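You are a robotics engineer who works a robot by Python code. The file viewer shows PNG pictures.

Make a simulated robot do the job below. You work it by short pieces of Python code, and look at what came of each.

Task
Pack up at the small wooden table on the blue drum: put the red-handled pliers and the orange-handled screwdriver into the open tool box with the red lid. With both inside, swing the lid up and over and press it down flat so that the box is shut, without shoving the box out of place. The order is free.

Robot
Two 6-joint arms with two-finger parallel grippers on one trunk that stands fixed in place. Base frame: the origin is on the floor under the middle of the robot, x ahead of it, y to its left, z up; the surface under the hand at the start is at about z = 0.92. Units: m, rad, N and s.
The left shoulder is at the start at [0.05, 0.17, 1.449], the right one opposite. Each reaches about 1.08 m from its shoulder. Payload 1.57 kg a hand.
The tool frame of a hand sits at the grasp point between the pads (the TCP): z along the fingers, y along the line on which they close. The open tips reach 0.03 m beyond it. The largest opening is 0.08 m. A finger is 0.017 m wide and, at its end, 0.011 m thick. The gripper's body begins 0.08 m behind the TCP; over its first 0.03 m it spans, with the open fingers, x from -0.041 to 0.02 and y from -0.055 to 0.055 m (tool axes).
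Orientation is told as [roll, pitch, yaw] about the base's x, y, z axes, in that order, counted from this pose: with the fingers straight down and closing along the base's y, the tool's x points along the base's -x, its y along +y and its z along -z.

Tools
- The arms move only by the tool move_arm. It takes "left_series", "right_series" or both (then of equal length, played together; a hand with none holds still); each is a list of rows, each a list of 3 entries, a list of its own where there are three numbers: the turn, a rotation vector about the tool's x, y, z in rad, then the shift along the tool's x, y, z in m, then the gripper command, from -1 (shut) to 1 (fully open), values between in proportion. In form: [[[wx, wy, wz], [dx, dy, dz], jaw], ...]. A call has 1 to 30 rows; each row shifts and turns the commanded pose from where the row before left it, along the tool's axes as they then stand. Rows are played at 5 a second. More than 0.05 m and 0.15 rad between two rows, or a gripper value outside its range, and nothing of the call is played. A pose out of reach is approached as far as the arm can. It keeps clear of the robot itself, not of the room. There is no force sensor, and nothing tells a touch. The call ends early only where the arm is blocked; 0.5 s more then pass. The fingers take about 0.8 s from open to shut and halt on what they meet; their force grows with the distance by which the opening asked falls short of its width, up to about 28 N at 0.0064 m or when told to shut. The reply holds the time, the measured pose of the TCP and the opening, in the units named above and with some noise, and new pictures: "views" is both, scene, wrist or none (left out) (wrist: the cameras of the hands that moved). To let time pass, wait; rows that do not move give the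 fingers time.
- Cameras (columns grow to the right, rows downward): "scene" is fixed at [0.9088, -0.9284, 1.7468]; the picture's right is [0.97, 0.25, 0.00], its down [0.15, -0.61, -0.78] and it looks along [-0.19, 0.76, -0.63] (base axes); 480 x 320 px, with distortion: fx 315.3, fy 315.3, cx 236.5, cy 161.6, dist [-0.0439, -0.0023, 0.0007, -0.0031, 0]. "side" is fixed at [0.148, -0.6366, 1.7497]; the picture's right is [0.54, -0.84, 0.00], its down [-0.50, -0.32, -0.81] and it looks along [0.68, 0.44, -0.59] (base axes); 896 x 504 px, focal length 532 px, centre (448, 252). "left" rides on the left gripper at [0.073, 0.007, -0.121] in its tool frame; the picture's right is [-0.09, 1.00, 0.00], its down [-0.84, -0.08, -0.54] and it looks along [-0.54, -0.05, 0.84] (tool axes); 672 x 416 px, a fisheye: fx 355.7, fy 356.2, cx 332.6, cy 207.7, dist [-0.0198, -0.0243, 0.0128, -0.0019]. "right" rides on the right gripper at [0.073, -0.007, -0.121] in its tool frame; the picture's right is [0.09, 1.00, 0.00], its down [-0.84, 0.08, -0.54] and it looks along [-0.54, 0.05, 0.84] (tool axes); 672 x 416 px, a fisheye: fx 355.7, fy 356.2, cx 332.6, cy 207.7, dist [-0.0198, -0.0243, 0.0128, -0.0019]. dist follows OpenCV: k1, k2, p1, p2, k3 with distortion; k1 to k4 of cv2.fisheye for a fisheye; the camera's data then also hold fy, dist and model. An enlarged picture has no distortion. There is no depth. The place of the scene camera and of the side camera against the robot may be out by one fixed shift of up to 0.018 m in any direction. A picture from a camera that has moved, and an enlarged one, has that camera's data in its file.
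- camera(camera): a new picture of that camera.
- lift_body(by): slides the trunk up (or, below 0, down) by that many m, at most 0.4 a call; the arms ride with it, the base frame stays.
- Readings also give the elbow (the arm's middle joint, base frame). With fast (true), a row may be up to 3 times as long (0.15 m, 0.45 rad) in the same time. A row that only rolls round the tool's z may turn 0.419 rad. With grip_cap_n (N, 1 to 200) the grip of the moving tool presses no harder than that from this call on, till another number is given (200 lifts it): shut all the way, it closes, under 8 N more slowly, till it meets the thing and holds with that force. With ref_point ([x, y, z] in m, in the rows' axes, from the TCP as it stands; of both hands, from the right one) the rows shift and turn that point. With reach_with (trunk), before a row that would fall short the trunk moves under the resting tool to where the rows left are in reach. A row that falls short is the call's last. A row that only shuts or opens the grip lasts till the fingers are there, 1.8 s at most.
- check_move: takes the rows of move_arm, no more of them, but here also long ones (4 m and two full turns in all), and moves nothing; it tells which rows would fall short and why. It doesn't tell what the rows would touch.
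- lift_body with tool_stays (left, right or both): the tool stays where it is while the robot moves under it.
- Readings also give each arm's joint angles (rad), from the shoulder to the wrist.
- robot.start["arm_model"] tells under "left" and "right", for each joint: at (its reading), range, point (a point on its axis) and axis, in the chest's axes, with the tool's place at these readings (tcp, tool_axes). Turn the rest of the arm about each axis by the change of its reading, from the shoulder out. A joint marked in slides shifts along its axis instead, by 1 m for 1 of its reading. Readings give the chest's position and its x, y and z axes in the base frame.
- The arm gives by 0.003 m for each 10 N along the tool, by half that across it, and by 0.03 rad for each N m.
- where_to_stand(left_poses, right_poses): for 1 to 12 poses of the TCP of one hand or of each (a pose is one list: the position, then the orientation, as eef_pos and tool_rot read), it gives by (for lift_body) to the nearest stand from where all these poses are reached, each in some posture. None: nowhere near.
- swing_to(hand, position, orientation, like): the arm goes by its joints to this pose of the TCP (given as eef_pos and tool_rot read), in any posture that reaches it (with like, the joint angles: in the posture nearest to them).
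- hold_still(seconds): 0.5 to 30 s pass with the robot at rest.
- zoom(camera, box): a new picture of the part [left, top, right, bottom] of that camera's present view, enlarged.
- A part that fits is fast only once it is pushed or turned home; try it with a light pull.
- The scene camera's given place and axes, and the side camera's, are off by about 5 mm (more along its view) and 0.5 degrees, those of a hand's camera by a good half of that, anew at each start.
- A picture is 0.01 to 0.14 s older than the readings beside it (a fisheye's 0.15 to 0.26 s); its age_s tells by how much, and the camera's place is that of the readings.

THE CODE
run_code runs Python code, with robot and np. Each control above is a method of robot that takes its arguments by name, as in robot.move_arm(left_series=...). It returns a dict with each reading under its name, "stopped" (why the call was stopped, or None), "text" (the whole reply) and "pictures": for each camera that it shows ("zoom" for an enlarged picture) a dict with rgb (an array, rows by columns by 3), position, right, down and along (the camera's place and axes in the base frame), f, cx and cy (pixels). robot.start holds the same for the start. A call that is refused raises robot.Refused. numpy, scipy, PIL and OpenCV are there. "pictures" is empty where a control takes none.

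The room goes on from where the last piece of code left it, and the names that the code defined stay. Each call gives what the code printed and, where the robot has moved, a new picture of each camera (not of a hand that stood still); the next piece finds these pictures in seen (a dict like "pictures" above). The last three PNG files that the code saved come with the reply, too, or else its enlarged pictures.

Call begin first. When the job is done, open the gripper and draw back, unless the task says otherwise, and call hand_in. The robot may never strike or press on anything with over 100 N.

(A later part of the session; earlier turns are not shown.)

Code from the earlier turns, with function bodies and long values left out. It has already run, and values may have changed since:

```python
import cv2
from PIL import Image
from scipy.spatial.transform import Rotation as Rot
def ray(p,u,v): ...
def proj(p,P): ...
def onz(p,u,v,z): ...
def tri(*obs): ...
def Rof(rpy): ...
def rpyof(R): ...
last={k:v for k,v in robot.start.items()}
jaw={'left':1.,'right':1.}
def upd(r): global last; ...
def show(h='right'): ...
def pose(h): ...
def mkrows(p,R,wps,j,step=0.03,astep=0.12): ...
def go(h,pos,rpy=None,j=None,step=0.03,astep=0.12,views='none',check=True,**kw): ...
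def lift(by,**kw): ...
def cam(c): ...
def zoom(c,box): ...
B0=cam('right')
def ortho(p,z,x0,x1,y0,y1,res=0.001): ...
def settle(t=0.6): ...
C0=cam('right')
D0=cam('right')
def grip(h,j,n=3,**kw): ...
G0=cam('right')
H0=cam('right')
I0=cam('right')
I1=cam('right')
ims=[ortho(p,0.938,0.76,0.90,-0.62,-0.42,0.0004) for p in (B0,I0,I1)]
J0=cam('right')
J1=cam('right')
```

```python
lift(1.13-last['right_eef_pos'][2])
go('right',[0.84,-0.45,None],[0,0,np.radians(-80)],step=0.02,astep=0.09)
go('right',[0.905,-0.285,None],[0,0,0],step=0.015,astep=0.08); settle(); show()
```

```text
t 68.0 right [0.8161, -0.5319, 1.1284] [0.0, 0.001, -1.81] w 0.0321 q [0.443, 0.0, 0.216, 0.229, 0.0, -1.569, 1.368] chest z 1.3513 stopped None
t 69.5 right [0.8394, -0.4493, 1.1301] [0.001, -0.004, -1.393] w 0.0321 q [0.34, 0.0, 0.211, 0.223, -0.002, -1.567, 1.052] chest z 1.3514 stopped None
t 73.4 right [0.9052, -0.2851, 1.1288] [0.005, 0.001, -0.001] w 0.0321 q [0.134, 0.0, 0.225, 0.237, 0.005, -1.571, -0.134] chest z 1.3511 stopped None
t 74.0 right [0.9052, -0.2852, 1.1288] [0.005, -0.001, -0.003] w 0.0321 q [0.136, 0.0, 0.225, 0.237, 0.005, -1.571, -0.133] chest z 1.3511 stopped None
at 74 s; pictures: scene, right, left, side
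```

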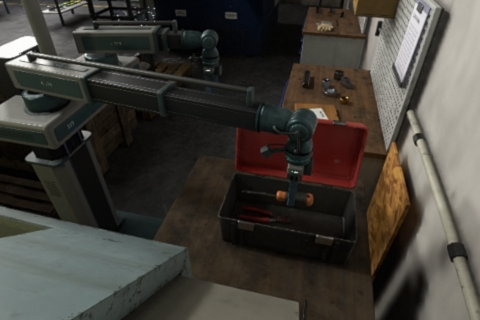

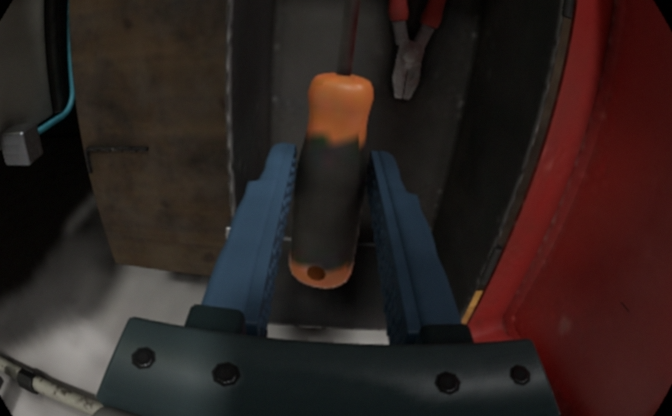

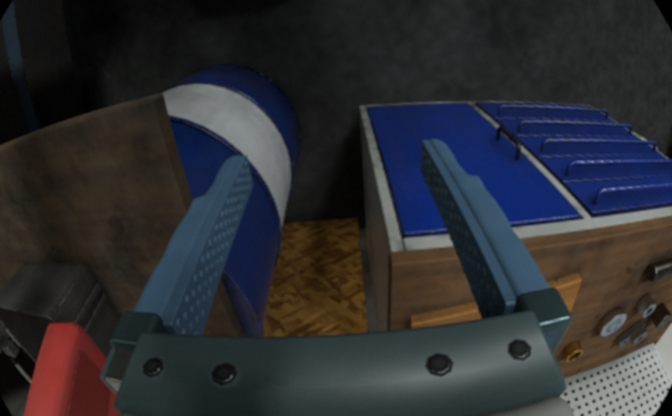

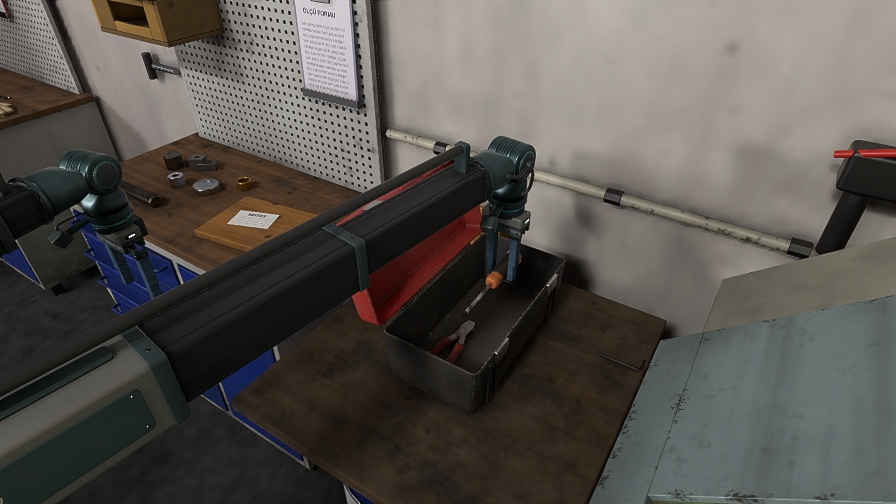

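```python
lift(0.985-last['right_eef_pos'][2]); settle(0.5); show()
K0=cam('right')
lift(0.9598-last['right_eef_pos'][2]); settle(0.5); show()
K1=cam('right')
Image.fromarray(np.concatenate([K0['rgb'],K1['rgb']],1)).save('o.png')
```

```text
t 76.0 right [0.9064, -0.2851, 0.9856] [0.005, 0.001, -0.003] w 0.0318 q [0.136, 0.0, 0.225, 0.237, 0.005, -1.571, -0.133] chest z 1.2069 stopped None
t 76.5 right [0.9058, -0.2848, 0.9868] [0.005, -0.001, -0.003] w 0.0318 q [0.136, 0.0, 0.225, 0.237, 0.005, -1.571, -0.133] chest z 1.2061 stopped None
t 77.5 right [0.9056, -0.286, 0.9596] [0.003, -0.002, -0.006] w 0.0318 q [0.136, 0.0, 0.225, 0.237, 0.005, -1.567, -0.133] chest z 1.1801 stopped None
t 78.0 right [0.9056, -0.286, 0.9596] [0.003, -0.002, -0.006] w 0.0318 q [0.136, 0.0, 0.225, 0.237, 0.005, -1.567, -0.133] chest z 1.1801 stopped None
at 78 s; pictures: scene, right, left, side, o.png
```

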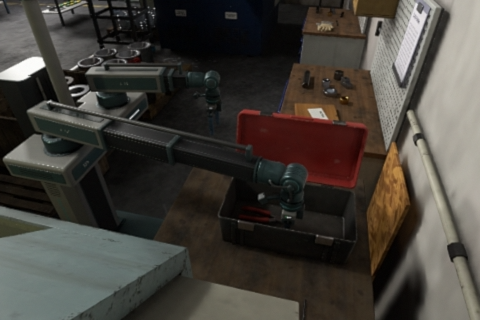

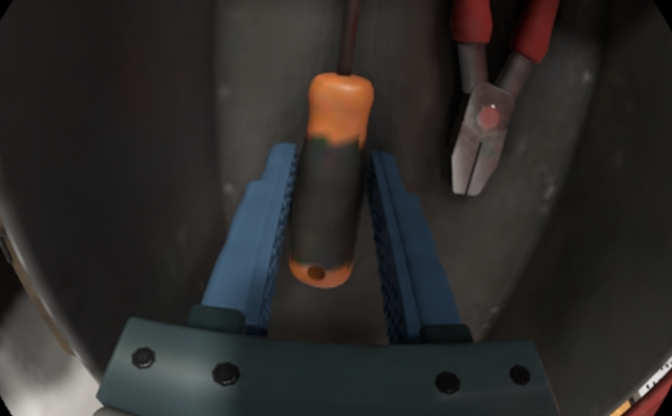

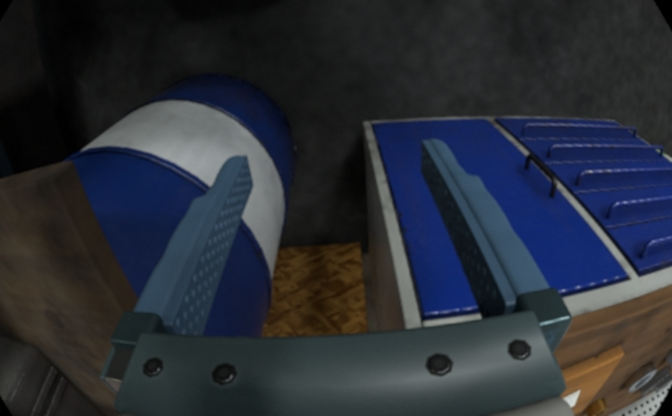

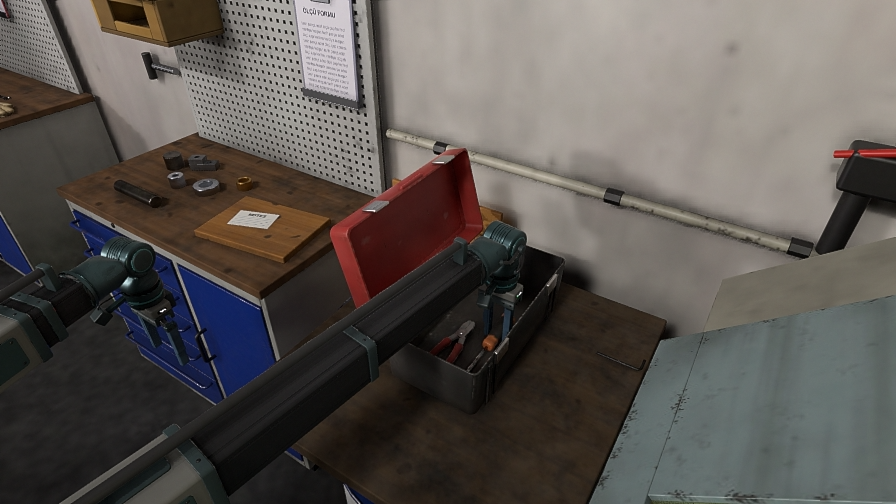

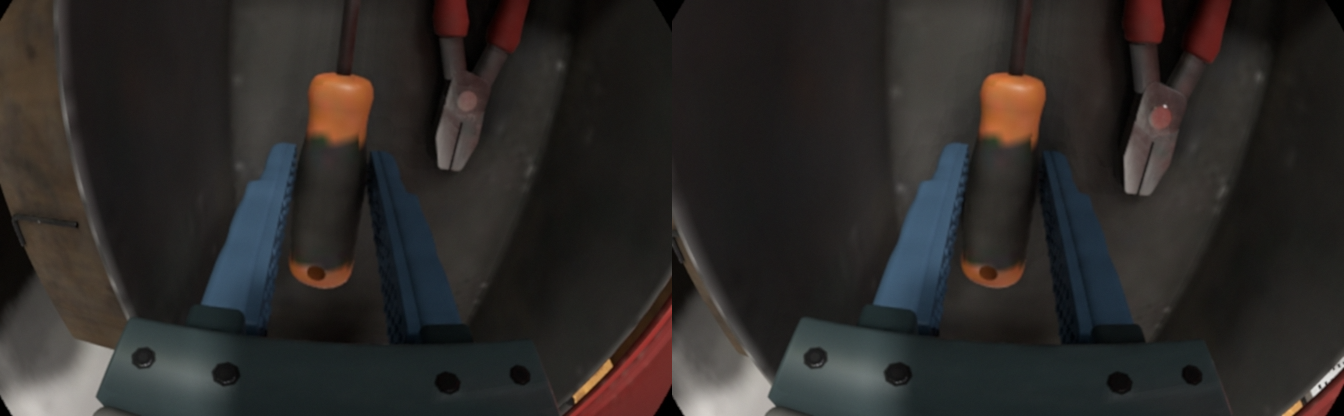

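```python
grip('right',-0.05,n=3); grip('right',0.25,n=3); settle(0.8)
lift(1.13-last['right_eef_pos'][2]); settle(0.5)
K2=cam('right')
lift(1.46-last['chest position'][2]); settle(); show()
go('right',[0.62,-0.25,None],[0,0,0],j=1); settle(); show()
L0=cam('right')
Image.fromarray(K2['rgb']).save('o.png')
```

```text
t 79.0 right [0.906, -0.2848, 0.96] [0.003, 0.0, -0.006] w 0.038 q [0.134, 0.0, 0.225, 0.236, 0.003, -1.567, -0.131] chest z 1.1799 stopped None
t 80.0 right [0.9059, -0.2853, 0.96] [0.003, 0.0, -0.006] w 0.0497 q [0.134, 0.0, 0.225, 0.236, 0.003, -1.569, -0.131] chest z 1.1799 stopped None
t 83.1 right [0.9057, -0.284, 1.1308] [0.003, 0.0, -0.006] w 0.0497 q [0.136, 0.0, 0.225, 0.236, 0.003, -1.569, -0.133] chest z 1.3517 stopped None
t 85.4 right [0.906, -0.2845, 1.2386] [0.003, 0.0, -0.006] w 0.0497 q [0.134, 0.0, 0.225, 0.236, 0.003, -1.569, -0.131] chest z 1.4603 stopped None
t 86.0 right [0.9057, -0.2844, 1.2388] [0.003, 0.0, -0.006] w 0.0497 q [0.134, 0.0, 0.225, 0.236, 0.003, -1.569, -0.131] chest z 1.4603 stopped None
t 88.5 right [0.6181, -0.2521, 1.2389] [0.003, -0.004, 0.006] w 0.0799 q [0.147, 0.0, 0.08, 0.091, 0.003, -1.567, -0.152] chest z 1.4596 stopped None
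t 89.1 right [0.6197, -0.2522, 1.2382] [0.003, -0.002, 0.006] w 0.0799 q [0.145, 0.0, 0.082, 0.093, 0.003, -1.569, -0.152] chest z 1.4596 stopped None
at 89 s; pictures: scene, right, left, side, o.png
```

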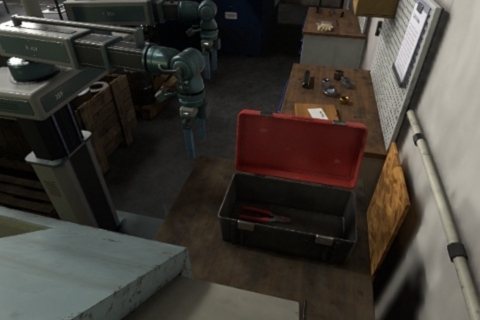

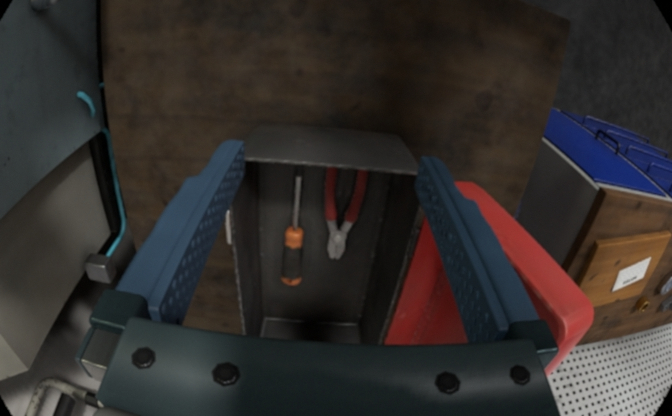

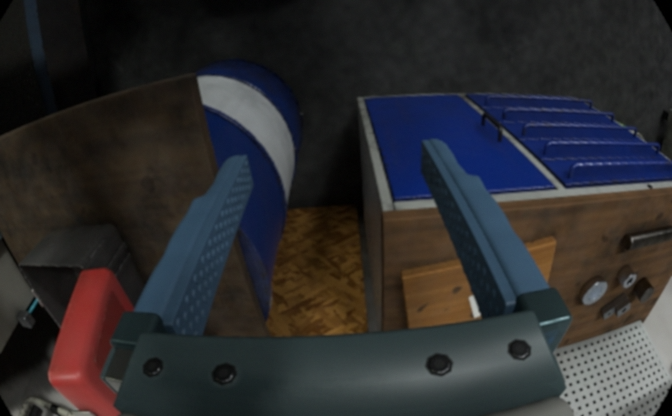

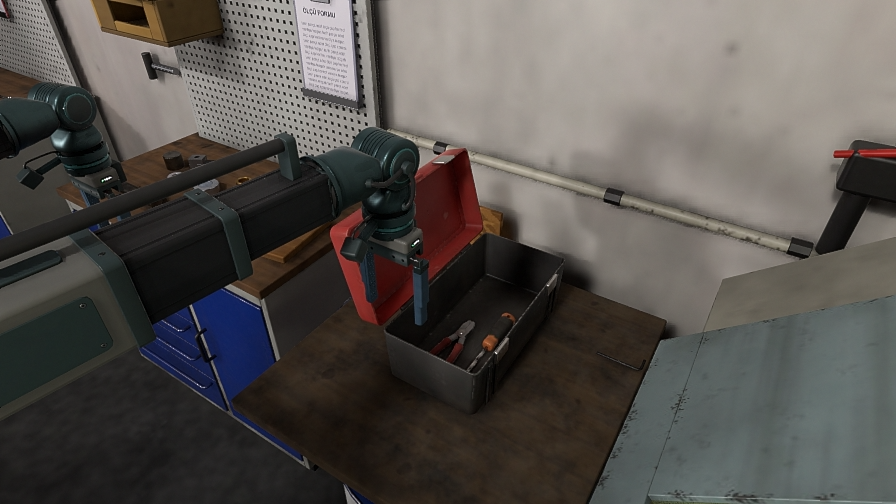

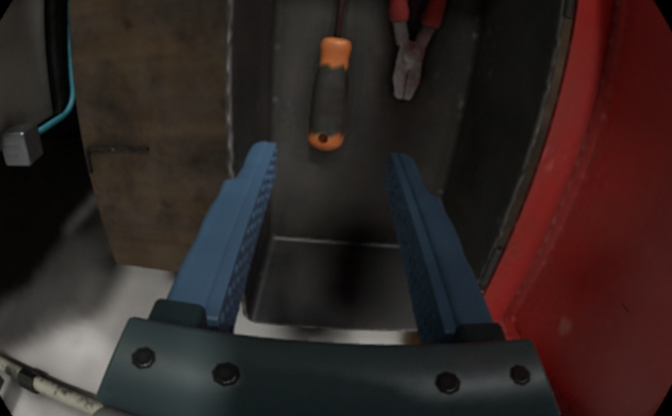

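```python
LW=0.22
def wrist(h='right'):
    p,R=pose(h); return p-LW*R[:,2],R
def wrows(W,R,W1,R1,j,step=0.025,astep=0.10):
    W1=np.array([W1[0],W1[1],W[2]])
    rv=Rot.from_matrix(R.T@R1).as_rotvec()
    n=max(1,int(np.ceil(max(np.linalg.norm(W1-W)/step,np.linalg.norm(rv)/astep))))
    rows=[];Rp=R;pp=W+LW*R[:,2]
    for i in range(1,n+1):
        Ri=R@Rot.from_rotvec(rv*i/n).as_matrix();pi=W+(W1-W)*i/n+LW*Ri[:,2]
        rows.append([list(map(float,rv/n)),list(map(float,Rp.T@(pi-pp))),float(j)]);Rp=Ri;pp=pi
    return rows
def wgo(W1,R1,h='right',j=None,step=0.025,astep=0.10,check=True,quiet=False):
    if j is not None: jaw[h]=j
    W,R=wrist(h); rows=wrows(W,R,W1,R1,jaw[h],step,astep)
    if check:
        c=robot.check_move(**{h+'_series':rows})['text']
        if 'every row is in reach' not in c: print('CHECK',c); raise RuntimeError('reach')
    r=upd(robot.move_arm(**{h+'_series':rows},views='none'))
    if not quiet: show(h)
    if r['stopped']: print(r['text']); raise RuntimeError('stopped')
    return r
HY,HZ=-0.137,1.04
AL=np.radians(25)
def un(th): return np.array([0,-np.cos(th),np.sin(th)]),np.array([0,np.sin(th),np.cos(th)])
def fork(th,x,r,off,al=None):
    al=AL if al is None else al
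    u,n=un(th); z=np.cos(al)*np.array([1.,0,0])-np.sin(al)*u
    R=np.stack([np.cross(n,z),n,z],1)
    p=np.array([x,HY,HZ])+r*u+off*n
    return p,R,p-LW*z
p,R,W=fork(np.radians(105),0.645,0.165,0.022); print(p,W,rpyof(R))
wgo([0.50,-0.20],Rof([0,0,0]))
wgo(W,R)
lift(W[2]-wrist()[0][2]); settle(); show()
M0=cam('right')
```

```text
[ 0.645  -0.073   1.1937] [ 0.4456 -0.049   1.2835] [-0.5651 -1.0663  0.5067]
t 90.8 right [0.4996, -0.1999, 1.2393] [-0.003, 0.004, -0.005] w 0.0799 q [0.066, 0.0, 0.019, 0.03, -0.002, -1.574, -0.063] chest z 1.4596 stopped None
t 93.7 right [0.644, -0.0715, 1.3696] [-0.564, -1.069, 0.503] w 0.0799 q [-0.302, 0.0, 0.002, 0.01, -0.747, -0.586, 0.553] chest z 1.4596 stopped None
t 96.0 right [0.6455, -0.0708, 1.1941] [-0.572, -1.069, 0.51] w 0.0799 q [-0.302, 0.0, 0.002, 0.01, -0.75, -0.586, 0.553] chest z 1.2832 stopped None
t 96.6 right [0.6451, -0.0709, 1.1946] [-0.569, -1.067, 0.507] w 0.0799 q [-0.302, 0.0, 0.002, 0.01, -0.749, -0.586, 0.553] chest z 1.285 stopped None
at 97 s; pictures: scene, right, left, side
```

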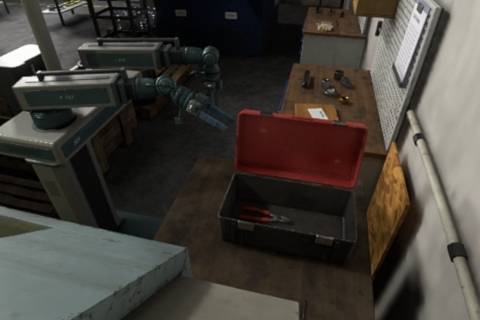

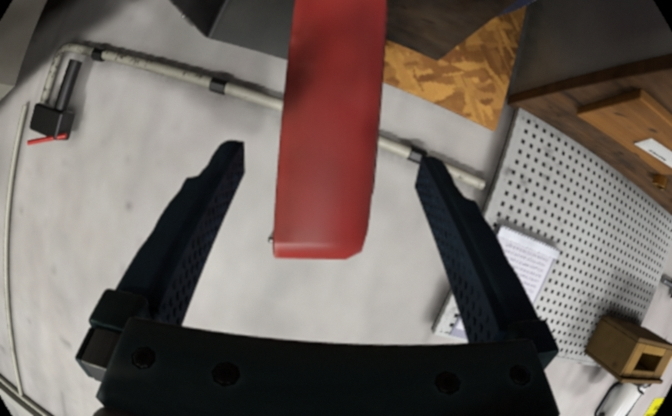

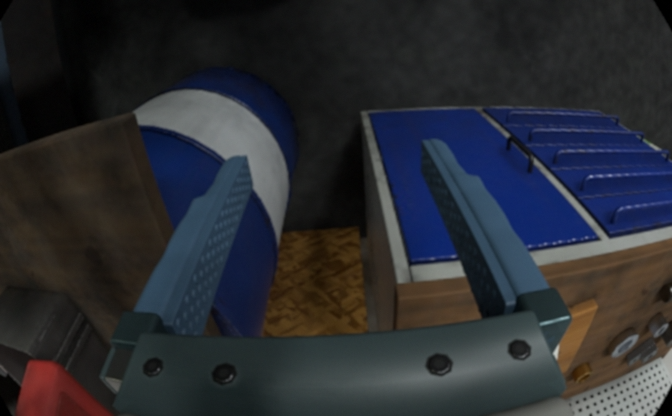

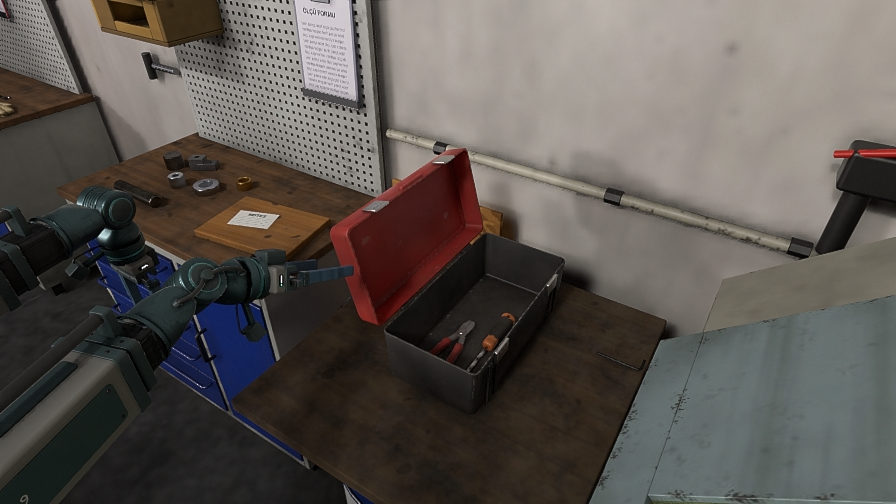

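```python
def onx(p,u,v,x):
    o,d=ray(p,u,v); return o+d*(x-o[0])/d[0]
def orthox(p,x,y0,y1,z0,z1,res=0.0005):
    ys=np.arange(y1,y0,-res);zs=np.arange(z1,z0,-res)
    Zz,Y=np.meshgrid(zs,ys,indexing='ij')
    P=np.stack([np.full(Y.size,x),Y.ravel(),Zz.ravel()],1)
    uv=proj(p,P).reshape(Y.shape+(2,)).astype(np.float32)
    return cv2.remap(np.ascontiguousarray(p['rgb']),uv[...,0],uv[...,1],cv2.INTER_CUBIC)
lift(-0.12); settle(); show()
M1=cam('right')
p_,R_=pose('right')
wgo([0.452,-0.11],R_); settle(); show()
M2=cam('right')
ims=[orthox(p,0.703,-0.22,-0.02,0.96,1.27) for p in (M0,M1,M2)]
Image.fromarray(np.clip(np.concatenate(ims,1)*1.6,0,255).astype(np.uint8)).save('o.png')
```

```text
t 98.3 right [0.6445, -0.0717, 1.0728] [-0.571, -1.069, 0.51] w 0.0799 q [-0.304, 0.0, 0.002, 0.01, -0.75, -0.586, 0.553] chest z 1.1636 stopped None
t 98.9 right [0.6446, -0.0718, 1.0751] [-0.569, -1.069, 0.508] w 0.0799 q [-0.304, 0.0, 0.002, 0.01, -0.749, -0.586, 0.553] chest z 1.1645 stopped None
CHECK right hand would fall short: row 3 (row 3: joint 2, 3 at its end (1 is at the shoulder); short by 0.011 m and 0.0 rad; no clear posture reaches the last pose from here; with reach_with the robot looks for a place from which the rows are in reach)
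Traceback (most recent call last):
  File "code24", line 12, in <module>
    wgo([0.452,-0.11],R_); settle(); show()
    ~~~^^^^^^^^^^^^^^^^^^
  File "code23", line 18, in wgo
    if 'every row is in reach' not in c: print('CHECK',c); raise RuntimeError('reach')
                                                           ^^^^^^^^^^^^^^^^^^^^^^^^^^^
RuntimeError: reach
at 99 s; pictures: scene, right, left, side
```

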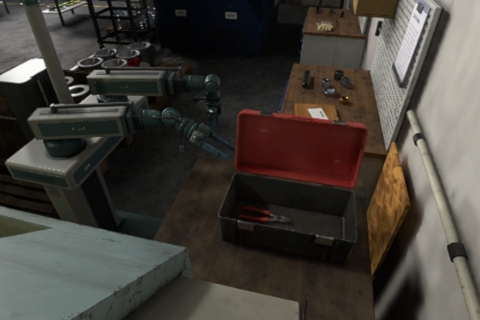

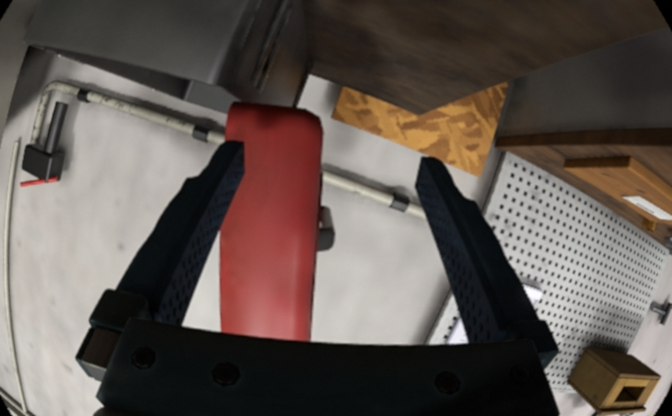

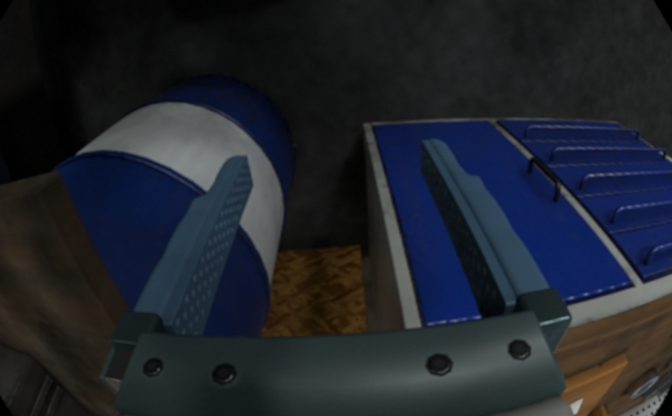

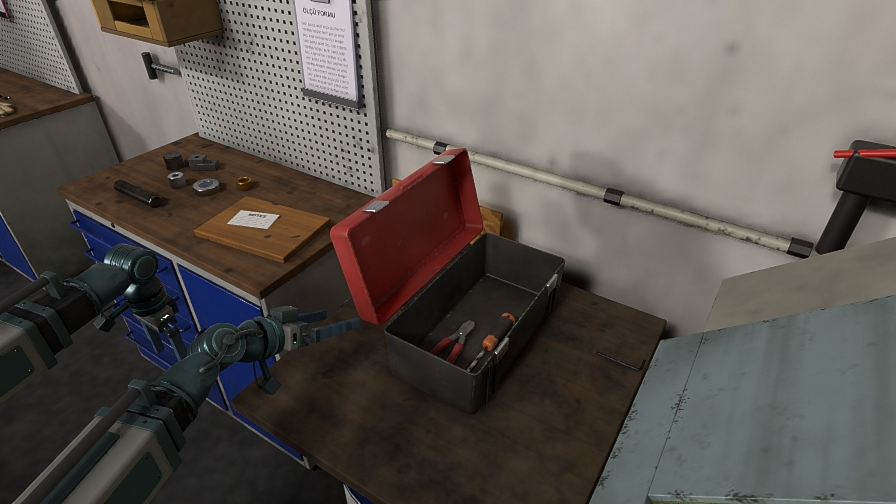

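```python
ims=[orthox(p,0.703,-0.22,-0.02,0.96,1.27) for p in (M0,M1)]
Image.fromarray(np.clip(np.concatenate(ims,1)*1.6,0,255).astype(np.uint8)).save('o.png')
for x in (0.703,):
  for n,(p,u,v) in dict(rim0=(M0,294,2),rim1=(M0,275,230),top0=(M0,387,2),top1=(M0,369,220),front=(M0,310,258),rimb=(M1,230,108),rimc=(M1,221,300),topb=(M1,323,135),topc=(M1,313,300),back=(M1,270,105),boxtop=(M1,120,68),boxback=(M1,218,82)).items(): print(n,onx(p,u,v,x))
print('hinge',tri((H0,647,118),(G0,465,60)))
zoom('right',[170,30,350,170])
```

```text
rim0 [ 0.703  -0.1275  1.0985]
rim1 [ 0.703  -0.0907  1.2297]
top0 [ 0.703  -0.0757  1.078 ]
top1 [ 0.703  -0.0418  1.206 ]
front [ 0.703  -0.0662  1.2385]
rimb [ 0.703  -0.1393  1.0519]
rimc [ 0.703  -0.1104  1.163 ]
topb [ 0.703  -0.0838  1.0497]
topc [ 0.703  -0.0572  1.1426]
back [ 0.703  -0.1177  1.0433]
boxtop [ 0.703  -0.2235  1.0468]
boxback [ 0.703  -0.1519  1.0395]
hinge (array([ 0.7735, -0.1441,  1.0488]), array([0.0083, 0.0083]))
at 99 s; pictures: o.png
```

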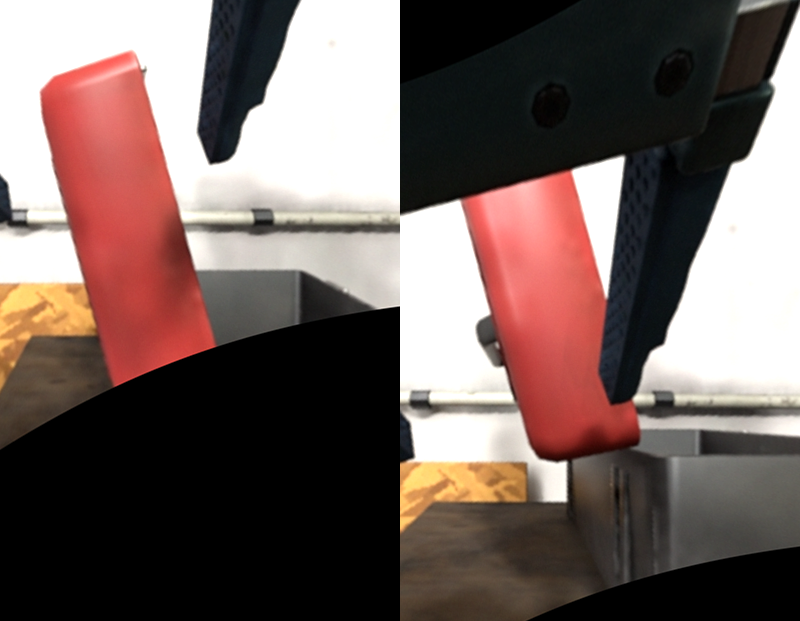

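```python
HY,HZ=-0.142,1.042
TH=np.radians(105.3); RR=0.16; OFF=0.0277
p,R,W=fork(TH,0.648,RR,OFF); print(p,W)
lift(W[2]-wrist()[0][2])
wgo(W,R); settle(0.5)
p,R,W=fork(TH,0.712,RR,OFF)
wgo(W,R,step=0.012); settle(); show(); print(p)
```

```text
[ 0.648  -0.0731  1.189 ] [ 0.4486 -0.0485  1.2787]
t 100.5 right [0.6444, -0.07, 1.1902] [-0.569, -1.069, 0.508] w 0.0799 q [-0.304, 0.0, 0.003, 0.01, -0.749, -0.588, 0.553] chest z 1.2797 stopped None
t 101.0 right [0.6479, -0.0748, 1.1892] [-0.569, -1.064, 0.515] w 0.0799 q [-0.29, 0.0, 0.003, 0.01, -0.721, -0.574, 0.518] chest z 1.2801 stopped None
t 103.3 right [0.7121, -0.0719, 1.1884] [-0.583, -1.061, 0.52] w 0.0799 q [-0.26, 0.0, 0.035, 0.042, -0.705, -0.562, 0.489] chest z 1.2801 stopped None
t 103.9 right [0.712, -0.0718, 1.1883] [-0.583, -1.061, 0.52] w 0.0799 q [-0.26, 0.0, 0.035, 0.042, -0.705, -0.562, 0.49] chest z 1.2801 stopped None
[ 0.712  -0.0731  1.189 ]
at 104 s; pictures: scene, right, left, side
```

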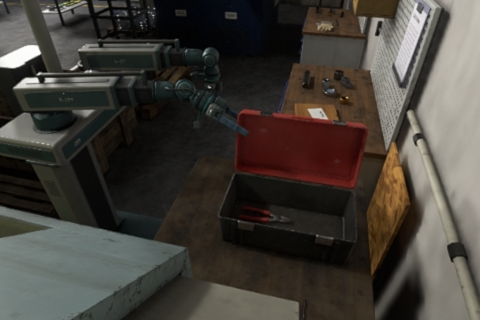

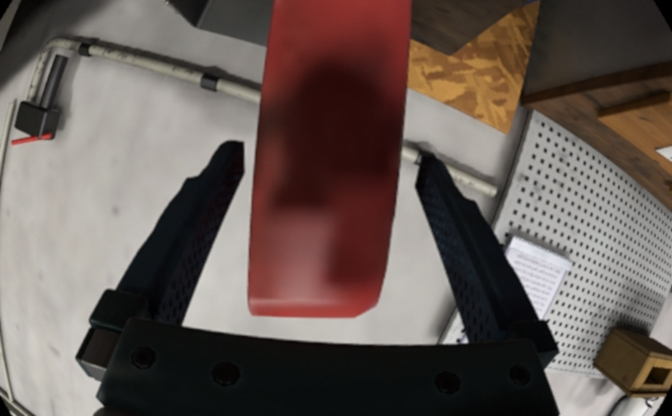

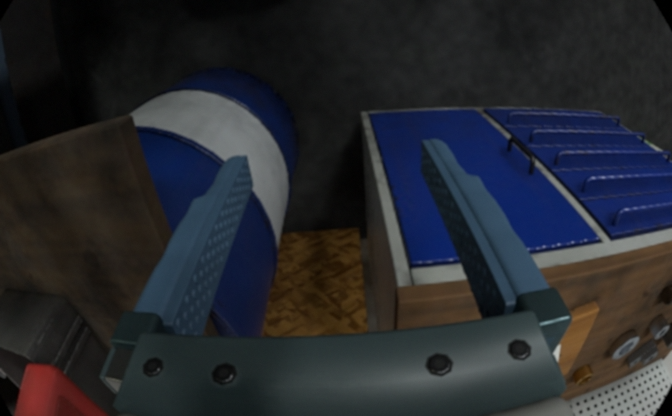

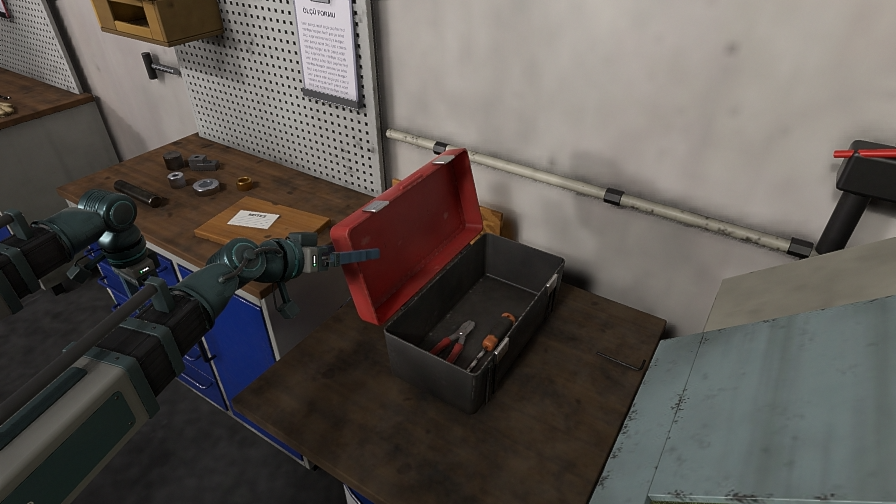

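```python
grip('right',0.62,n=3)
XF=0.712
def swing(th_list,x=None,r=None):
    global TH
    for d in th_list:
        TH=np.radians(d)
        p,R,W=fork(TH,XF if x is None else x,RR if r is None else r,OFF)
        wgo(W,R,step=0.008,astep=0.04,quiet=True)
        dz=W[2]-wrist()[0][2]
        if abs(dz)>0.002:
            rr=upd(robot.lift_body(by=float(dz)))
            if rr['stopped']: print(rr['text']); raise RuntimeError('lift stopped')
        pm,Rm=pose('right')
        print(d,'err',pm-p,'ang',np.round(np.degrees(Rot.from_matrix(R.T@Rm).magnitude()),1),'w',last['right_grip_width'],last['right_joint angles'][4:])
swing([101,96,91,86,81,76,71]); settle(); show()
```

```text
t 105.6 right [0.7117, -0.0724, 1.1883] [-0.58, -1.059, 0.52] w 0.065 q [-0.258, 0.0, 0.035, 0.042, -0.698, -0.562, 0.483] chest z 1.2801 stopped None
101 err [0.0003 0.0002 0.0004] ang 0.2 w 0.0654 [-0.583, -0.518, 0.442]
96 err [ 0.0009 -0.0025 -0.    ] ang 0.4 w 0.0653 [-0.45, -0.483, 0.379]
91 err [-0.0001  0.0006  0.0007] ang 0.1 w 0.0648 [-0.288, -0.456, 0.302]
86 err [-0.0012 -0.0009 -0.002 ] ang 0.4 w 0.065 [-0.105, -0.436, 0.197]
81 err [ 0.0001  0.0016 -0.0005] ang 0.2 w 0.065 [0.072, -0.428, 0.091]
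76 err [ 0.0011 -0.0008  0.0005] ang 0.4 w 0.0649 [0.279, -0.44, -0.033]
71 err [-0.0007 -0.0007  0.0008] ang 0.5 w 0.0649 [0.445, -0.456, -0.133]
t 115.4 right [0.7112, -0.1685, 1.2035] [0.678, -1.033, -0.602] w 0.0649 q [0.061, 0.0, 0.028, 0.033, 0.445, -0.456, -0.133] chest z 1.2899 stopped None
at 115 s; pictures: scene, right, left, side
```

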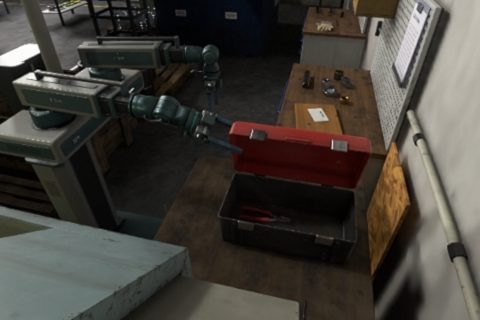

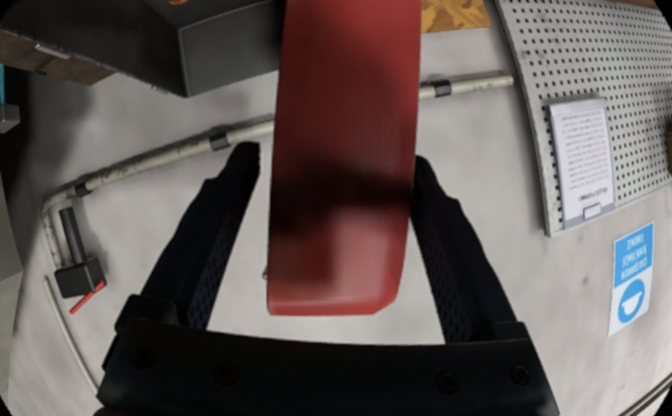

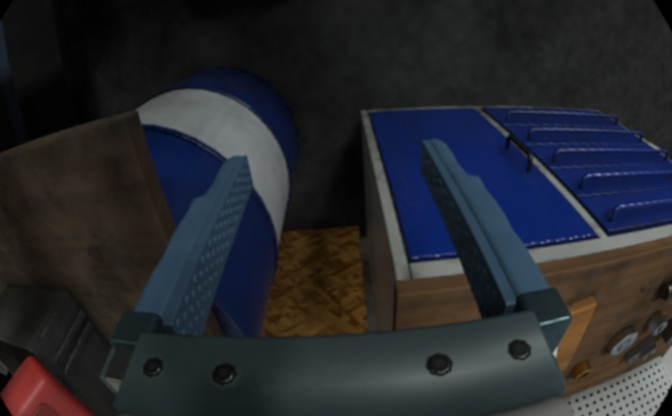

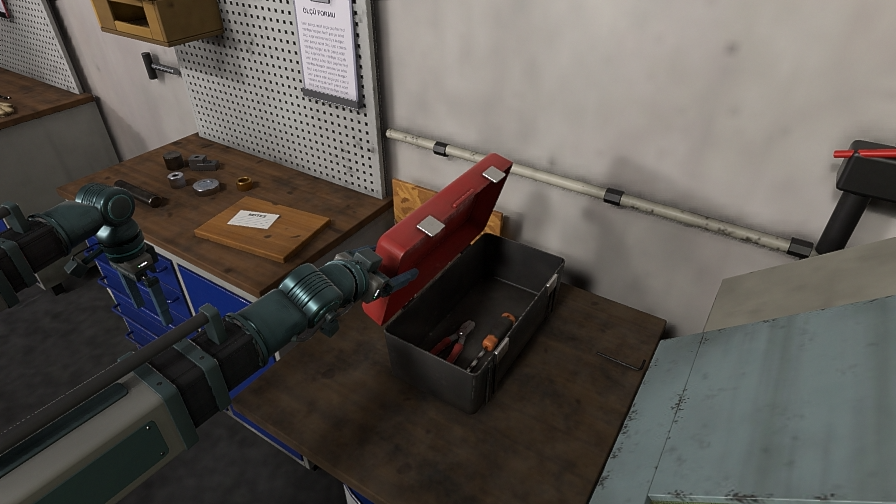

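```python
swing([66,61,56,51,47,43,39,35]); settle(); show()
```

```text
66 err [ 0.0002 -0.0001 -0.0002] ang 0.2 w 0.0649 [0.607, -0.489, -0.208]
61 err [ 0.0005  0.0011 -0.0007] ang 0.2 w 0.065 [0.749, -0.524, -0.269]
56 err [-0.0003 -0.002  -0.0011] ang 0.2 w 0.0651 [0.864, -0.569, -0.309]
51 err [0.0007 0.0001 0.0019] ang 0.2 w 0.0651 [0.965, -0.609, -0.328]
47 err [-0.0006 -0.0006  0.0001] ang 0.4 w 0.0652 [1.03, -0.648, -0.328]
43 err [-0.0001  0.0003  0.0013] ang 0.5 w 0.0652 [1.1, -0.675, -0.314]
39 err [ 0.0004 -0.0018 -0.0005] ang 0.5 w 0.0653 [1.145, -0.703, -0.302]
35 err [ 0.0003  0.0007 -0.0009] ang 0.4 w 0.0653 [1.208, -0.742, -0.297]
t 129.2 right [0.7122, -0.2562, 1.1556] [1.285, -0.55, -1.049] w 0.0653 q [0.339, 0.0, 0.042, 0.047, 1.208, -0.742, -0.297] chest z 1.2099 stopped None
at 129 s; pictures: scene, right, left, side
```

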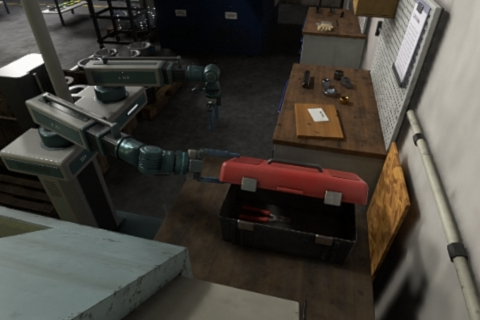

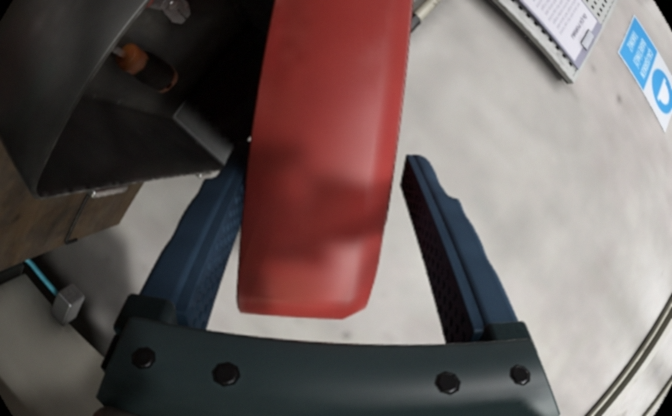

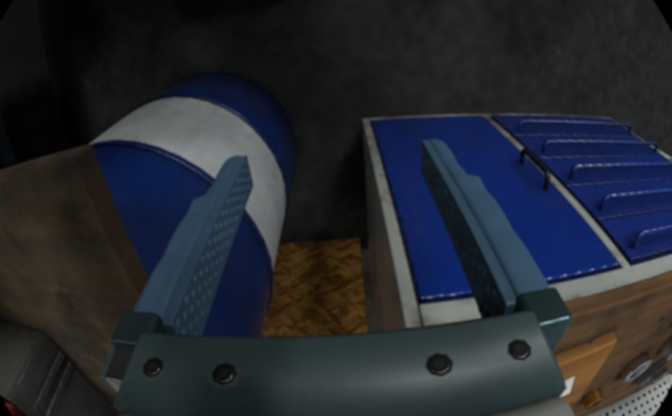

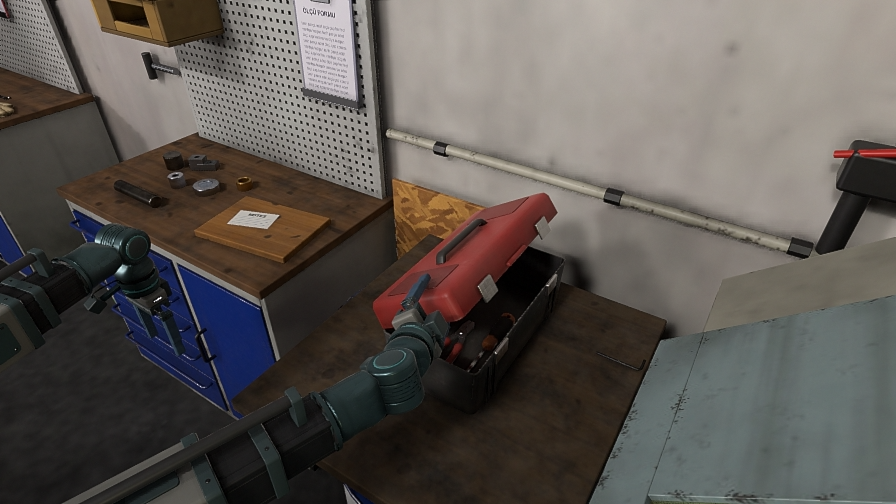

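```python
settle(); show(); show('left')
print(np.degrees(TH),XF,RR,OFF,jaw)
p,R,W=fork(TH,XF,RR,OFF); print(p,pose('right')[0],W,wrist()[0])
zoom('side',[340,170,600,430]); zoom('scene',[170,120,390,280])
```

```text
t 129.8 right [0.7122, -0.2561, 1.1556] [1.285, -0.55, -1.049] w 0.0653 q [0.339, 0.0, 0.042, 0.047, 1.208, -0.742, -0.297] chest z 1.2099 stopped None
t 129.8 left [0.4993, 0.2585, 0.9892] [-0.001, 0.0, 0.0] w 0.0803 q [0.195, 0.0, 0.016, 0.042, 0.002, -1.571, -0.195] chest z 1.2099 stopped None
35.0 0.712 0.16 0.0277 {'left': 1.0, 'right': 0.62}
[ 0.712  -0.2572  1.1565] [ 0.7122 -0.2561  1.1556] [ 0.5126 -0.3333  1.2098] [ 0.5131 -0.3332  1.2085]
at 130 s; pictures: scene, side, 213_zoom.png, 214_zoom.png
```

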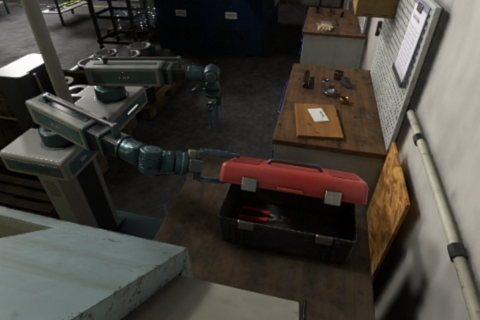

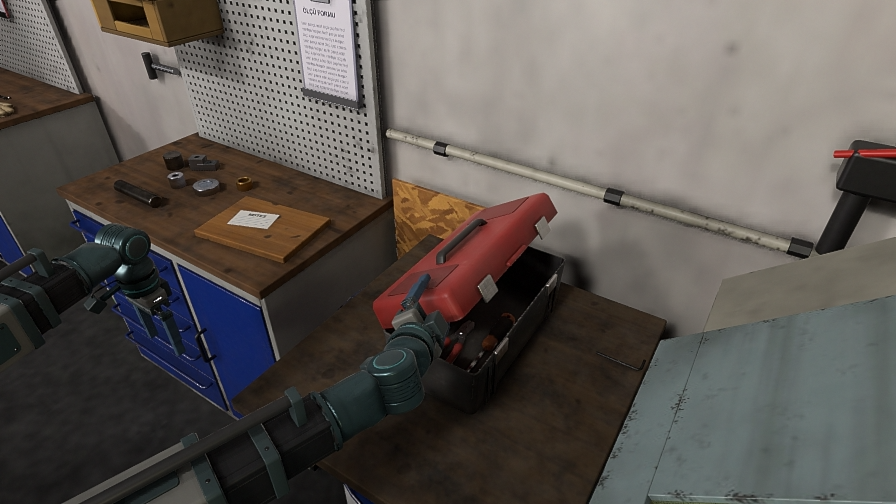

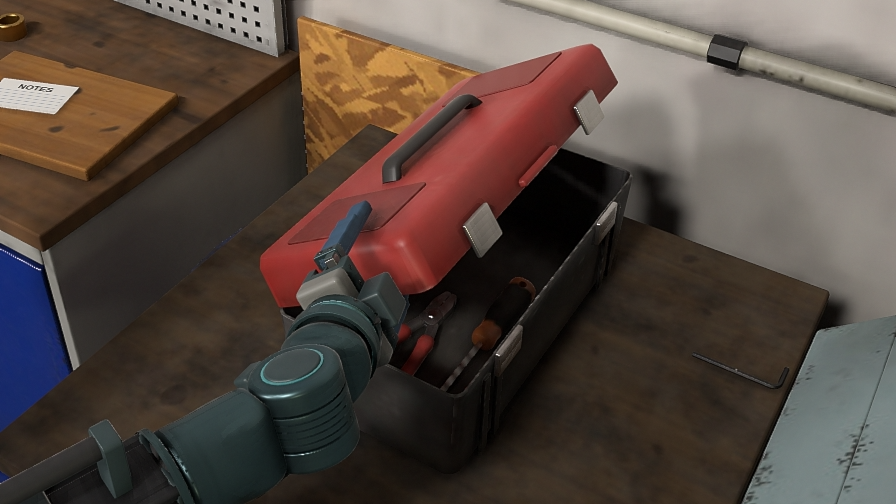

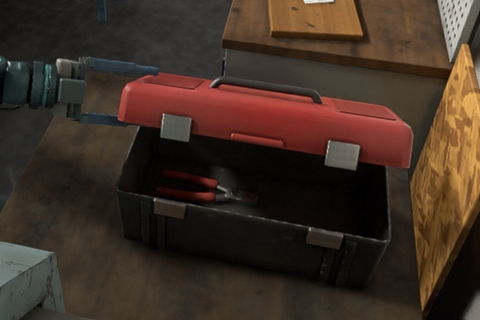

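```python
for d,x,r in [(31,0.710,0.161),(27,0.707,0.162),(23,0.704,0.163),(19,0.701,0.164),(16,0.699,0.165),(13,0.697,0.165)]:
    XF=x;RR=r; swing([d])
settle(); show()
N0=cam('right')
zoom('scene',[170,150,300,260])
```

```text
31 err [-0.0011 -0.0008 -0.0007] ang 0.4 w 0.0653 [1.253, -0.771, -0.262]
27 err [0.0007 0.0014 0.0008] ang 0.3 w 0.0655 [1.304, -0.796, -0.248]
23 err [ 0.0006 -0.0004  0.0005] ang 0.3 w 0.0655 [1.349, -0.829, -0.22]
19 err [-0.0013  0.0002  0.0009] ang 0.3 w 0.0655 [1.384, -0.845, -0.176]
16 err [-0.0005 -0.0015 -0.0011] ang 0.2 w 0.0656 [1.419, -0.871, -0.159]
13 err [-0.0002  0.0001  0.0006] ang 0.3 w 0.0656 [1.45, -0.88, -0.134]
t 140.0 right [0.6968, -0.2963, 1.1068] [1.477, -0.21, -1.126] w 0.0655 q [0.45, 0.0, 0.045, 0.051, 1.45, -0.88, -0.133] chest z 1.1273 stopped None
at 140 s; pictures: scene, right, left, side, 236_zoom.png
```

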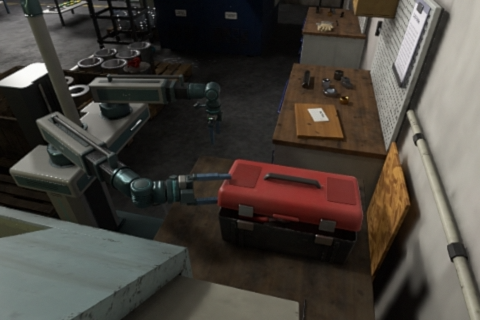

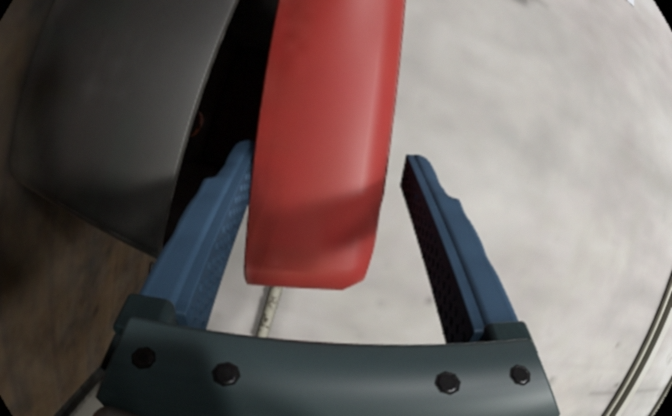

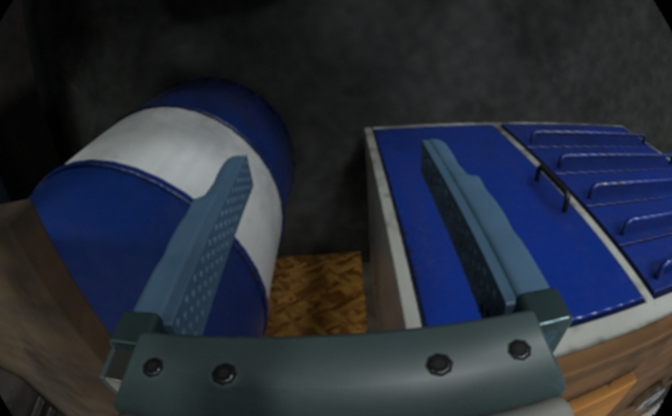

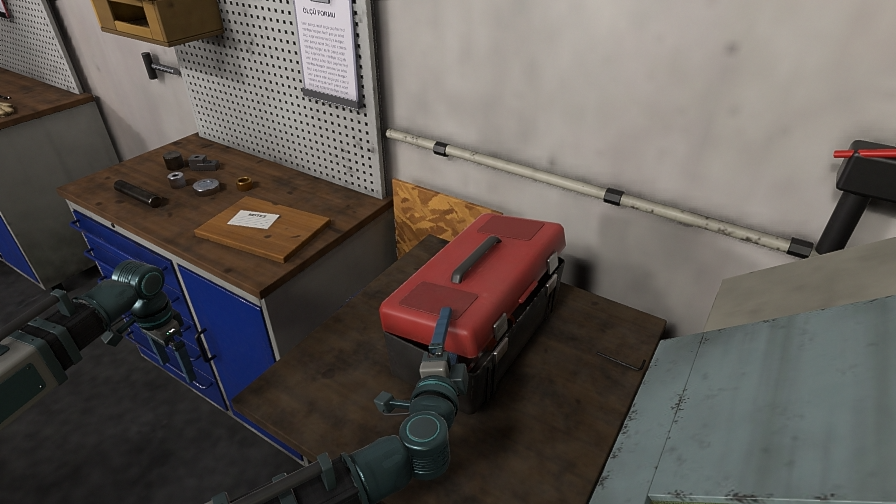

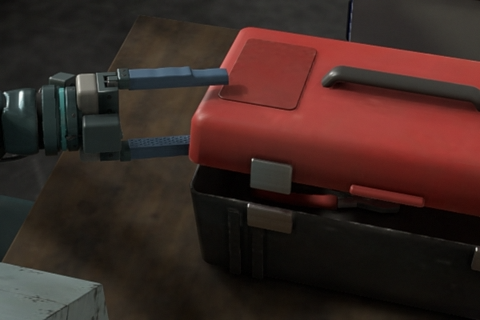

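```python
for n,(u,v) in dict(a=(236,5),b=(205,80),c=(180,160),l1=(277,5),l2=(258,120),l3=(247,250)).items(): print(n,onx(N0,u,v,0.703))
XF=0.694;RR=0.168
swing([10,7.5]); settle(); show()
N1=cam('right')
zoom('scene',[190,170,280,250])
zoom('right',[150,40,350,240])
```

```text
a [ 0.703  -0.2266  1.0411]
b [ 0.703  -0.2634  1.0404]
c [ 0.703  -0.2993  1.0403]
l1 [ 0.703  -0.2223  1.0591]
l2 [ 0.703  -0.2738  1.0687]
l3 [ 0.703  -0.3276  1.0799]
10 err [ 0.0013  0.0013 -0.001 ] ang 0.2 w 0.0656 [1.478, -0.899, -0.099]
7.5 err [ 0.0006 -0.0011 -0.0011] ang 0.5 w 0.0656 [1.503, -0.92, -0.079]
t 143.5 right [0.6944, -0.3058, 1.0906] [1.515, -0.122, -1.123] w 0.0656 q [0.476, 0.0, 0.047, 0.052, 1.501, -0.92, -0.079] chest z 1.1034 stopped None
at 144 s; pictures: scene, right, left, side, 246_zoom.png, 247_zoom.png
```

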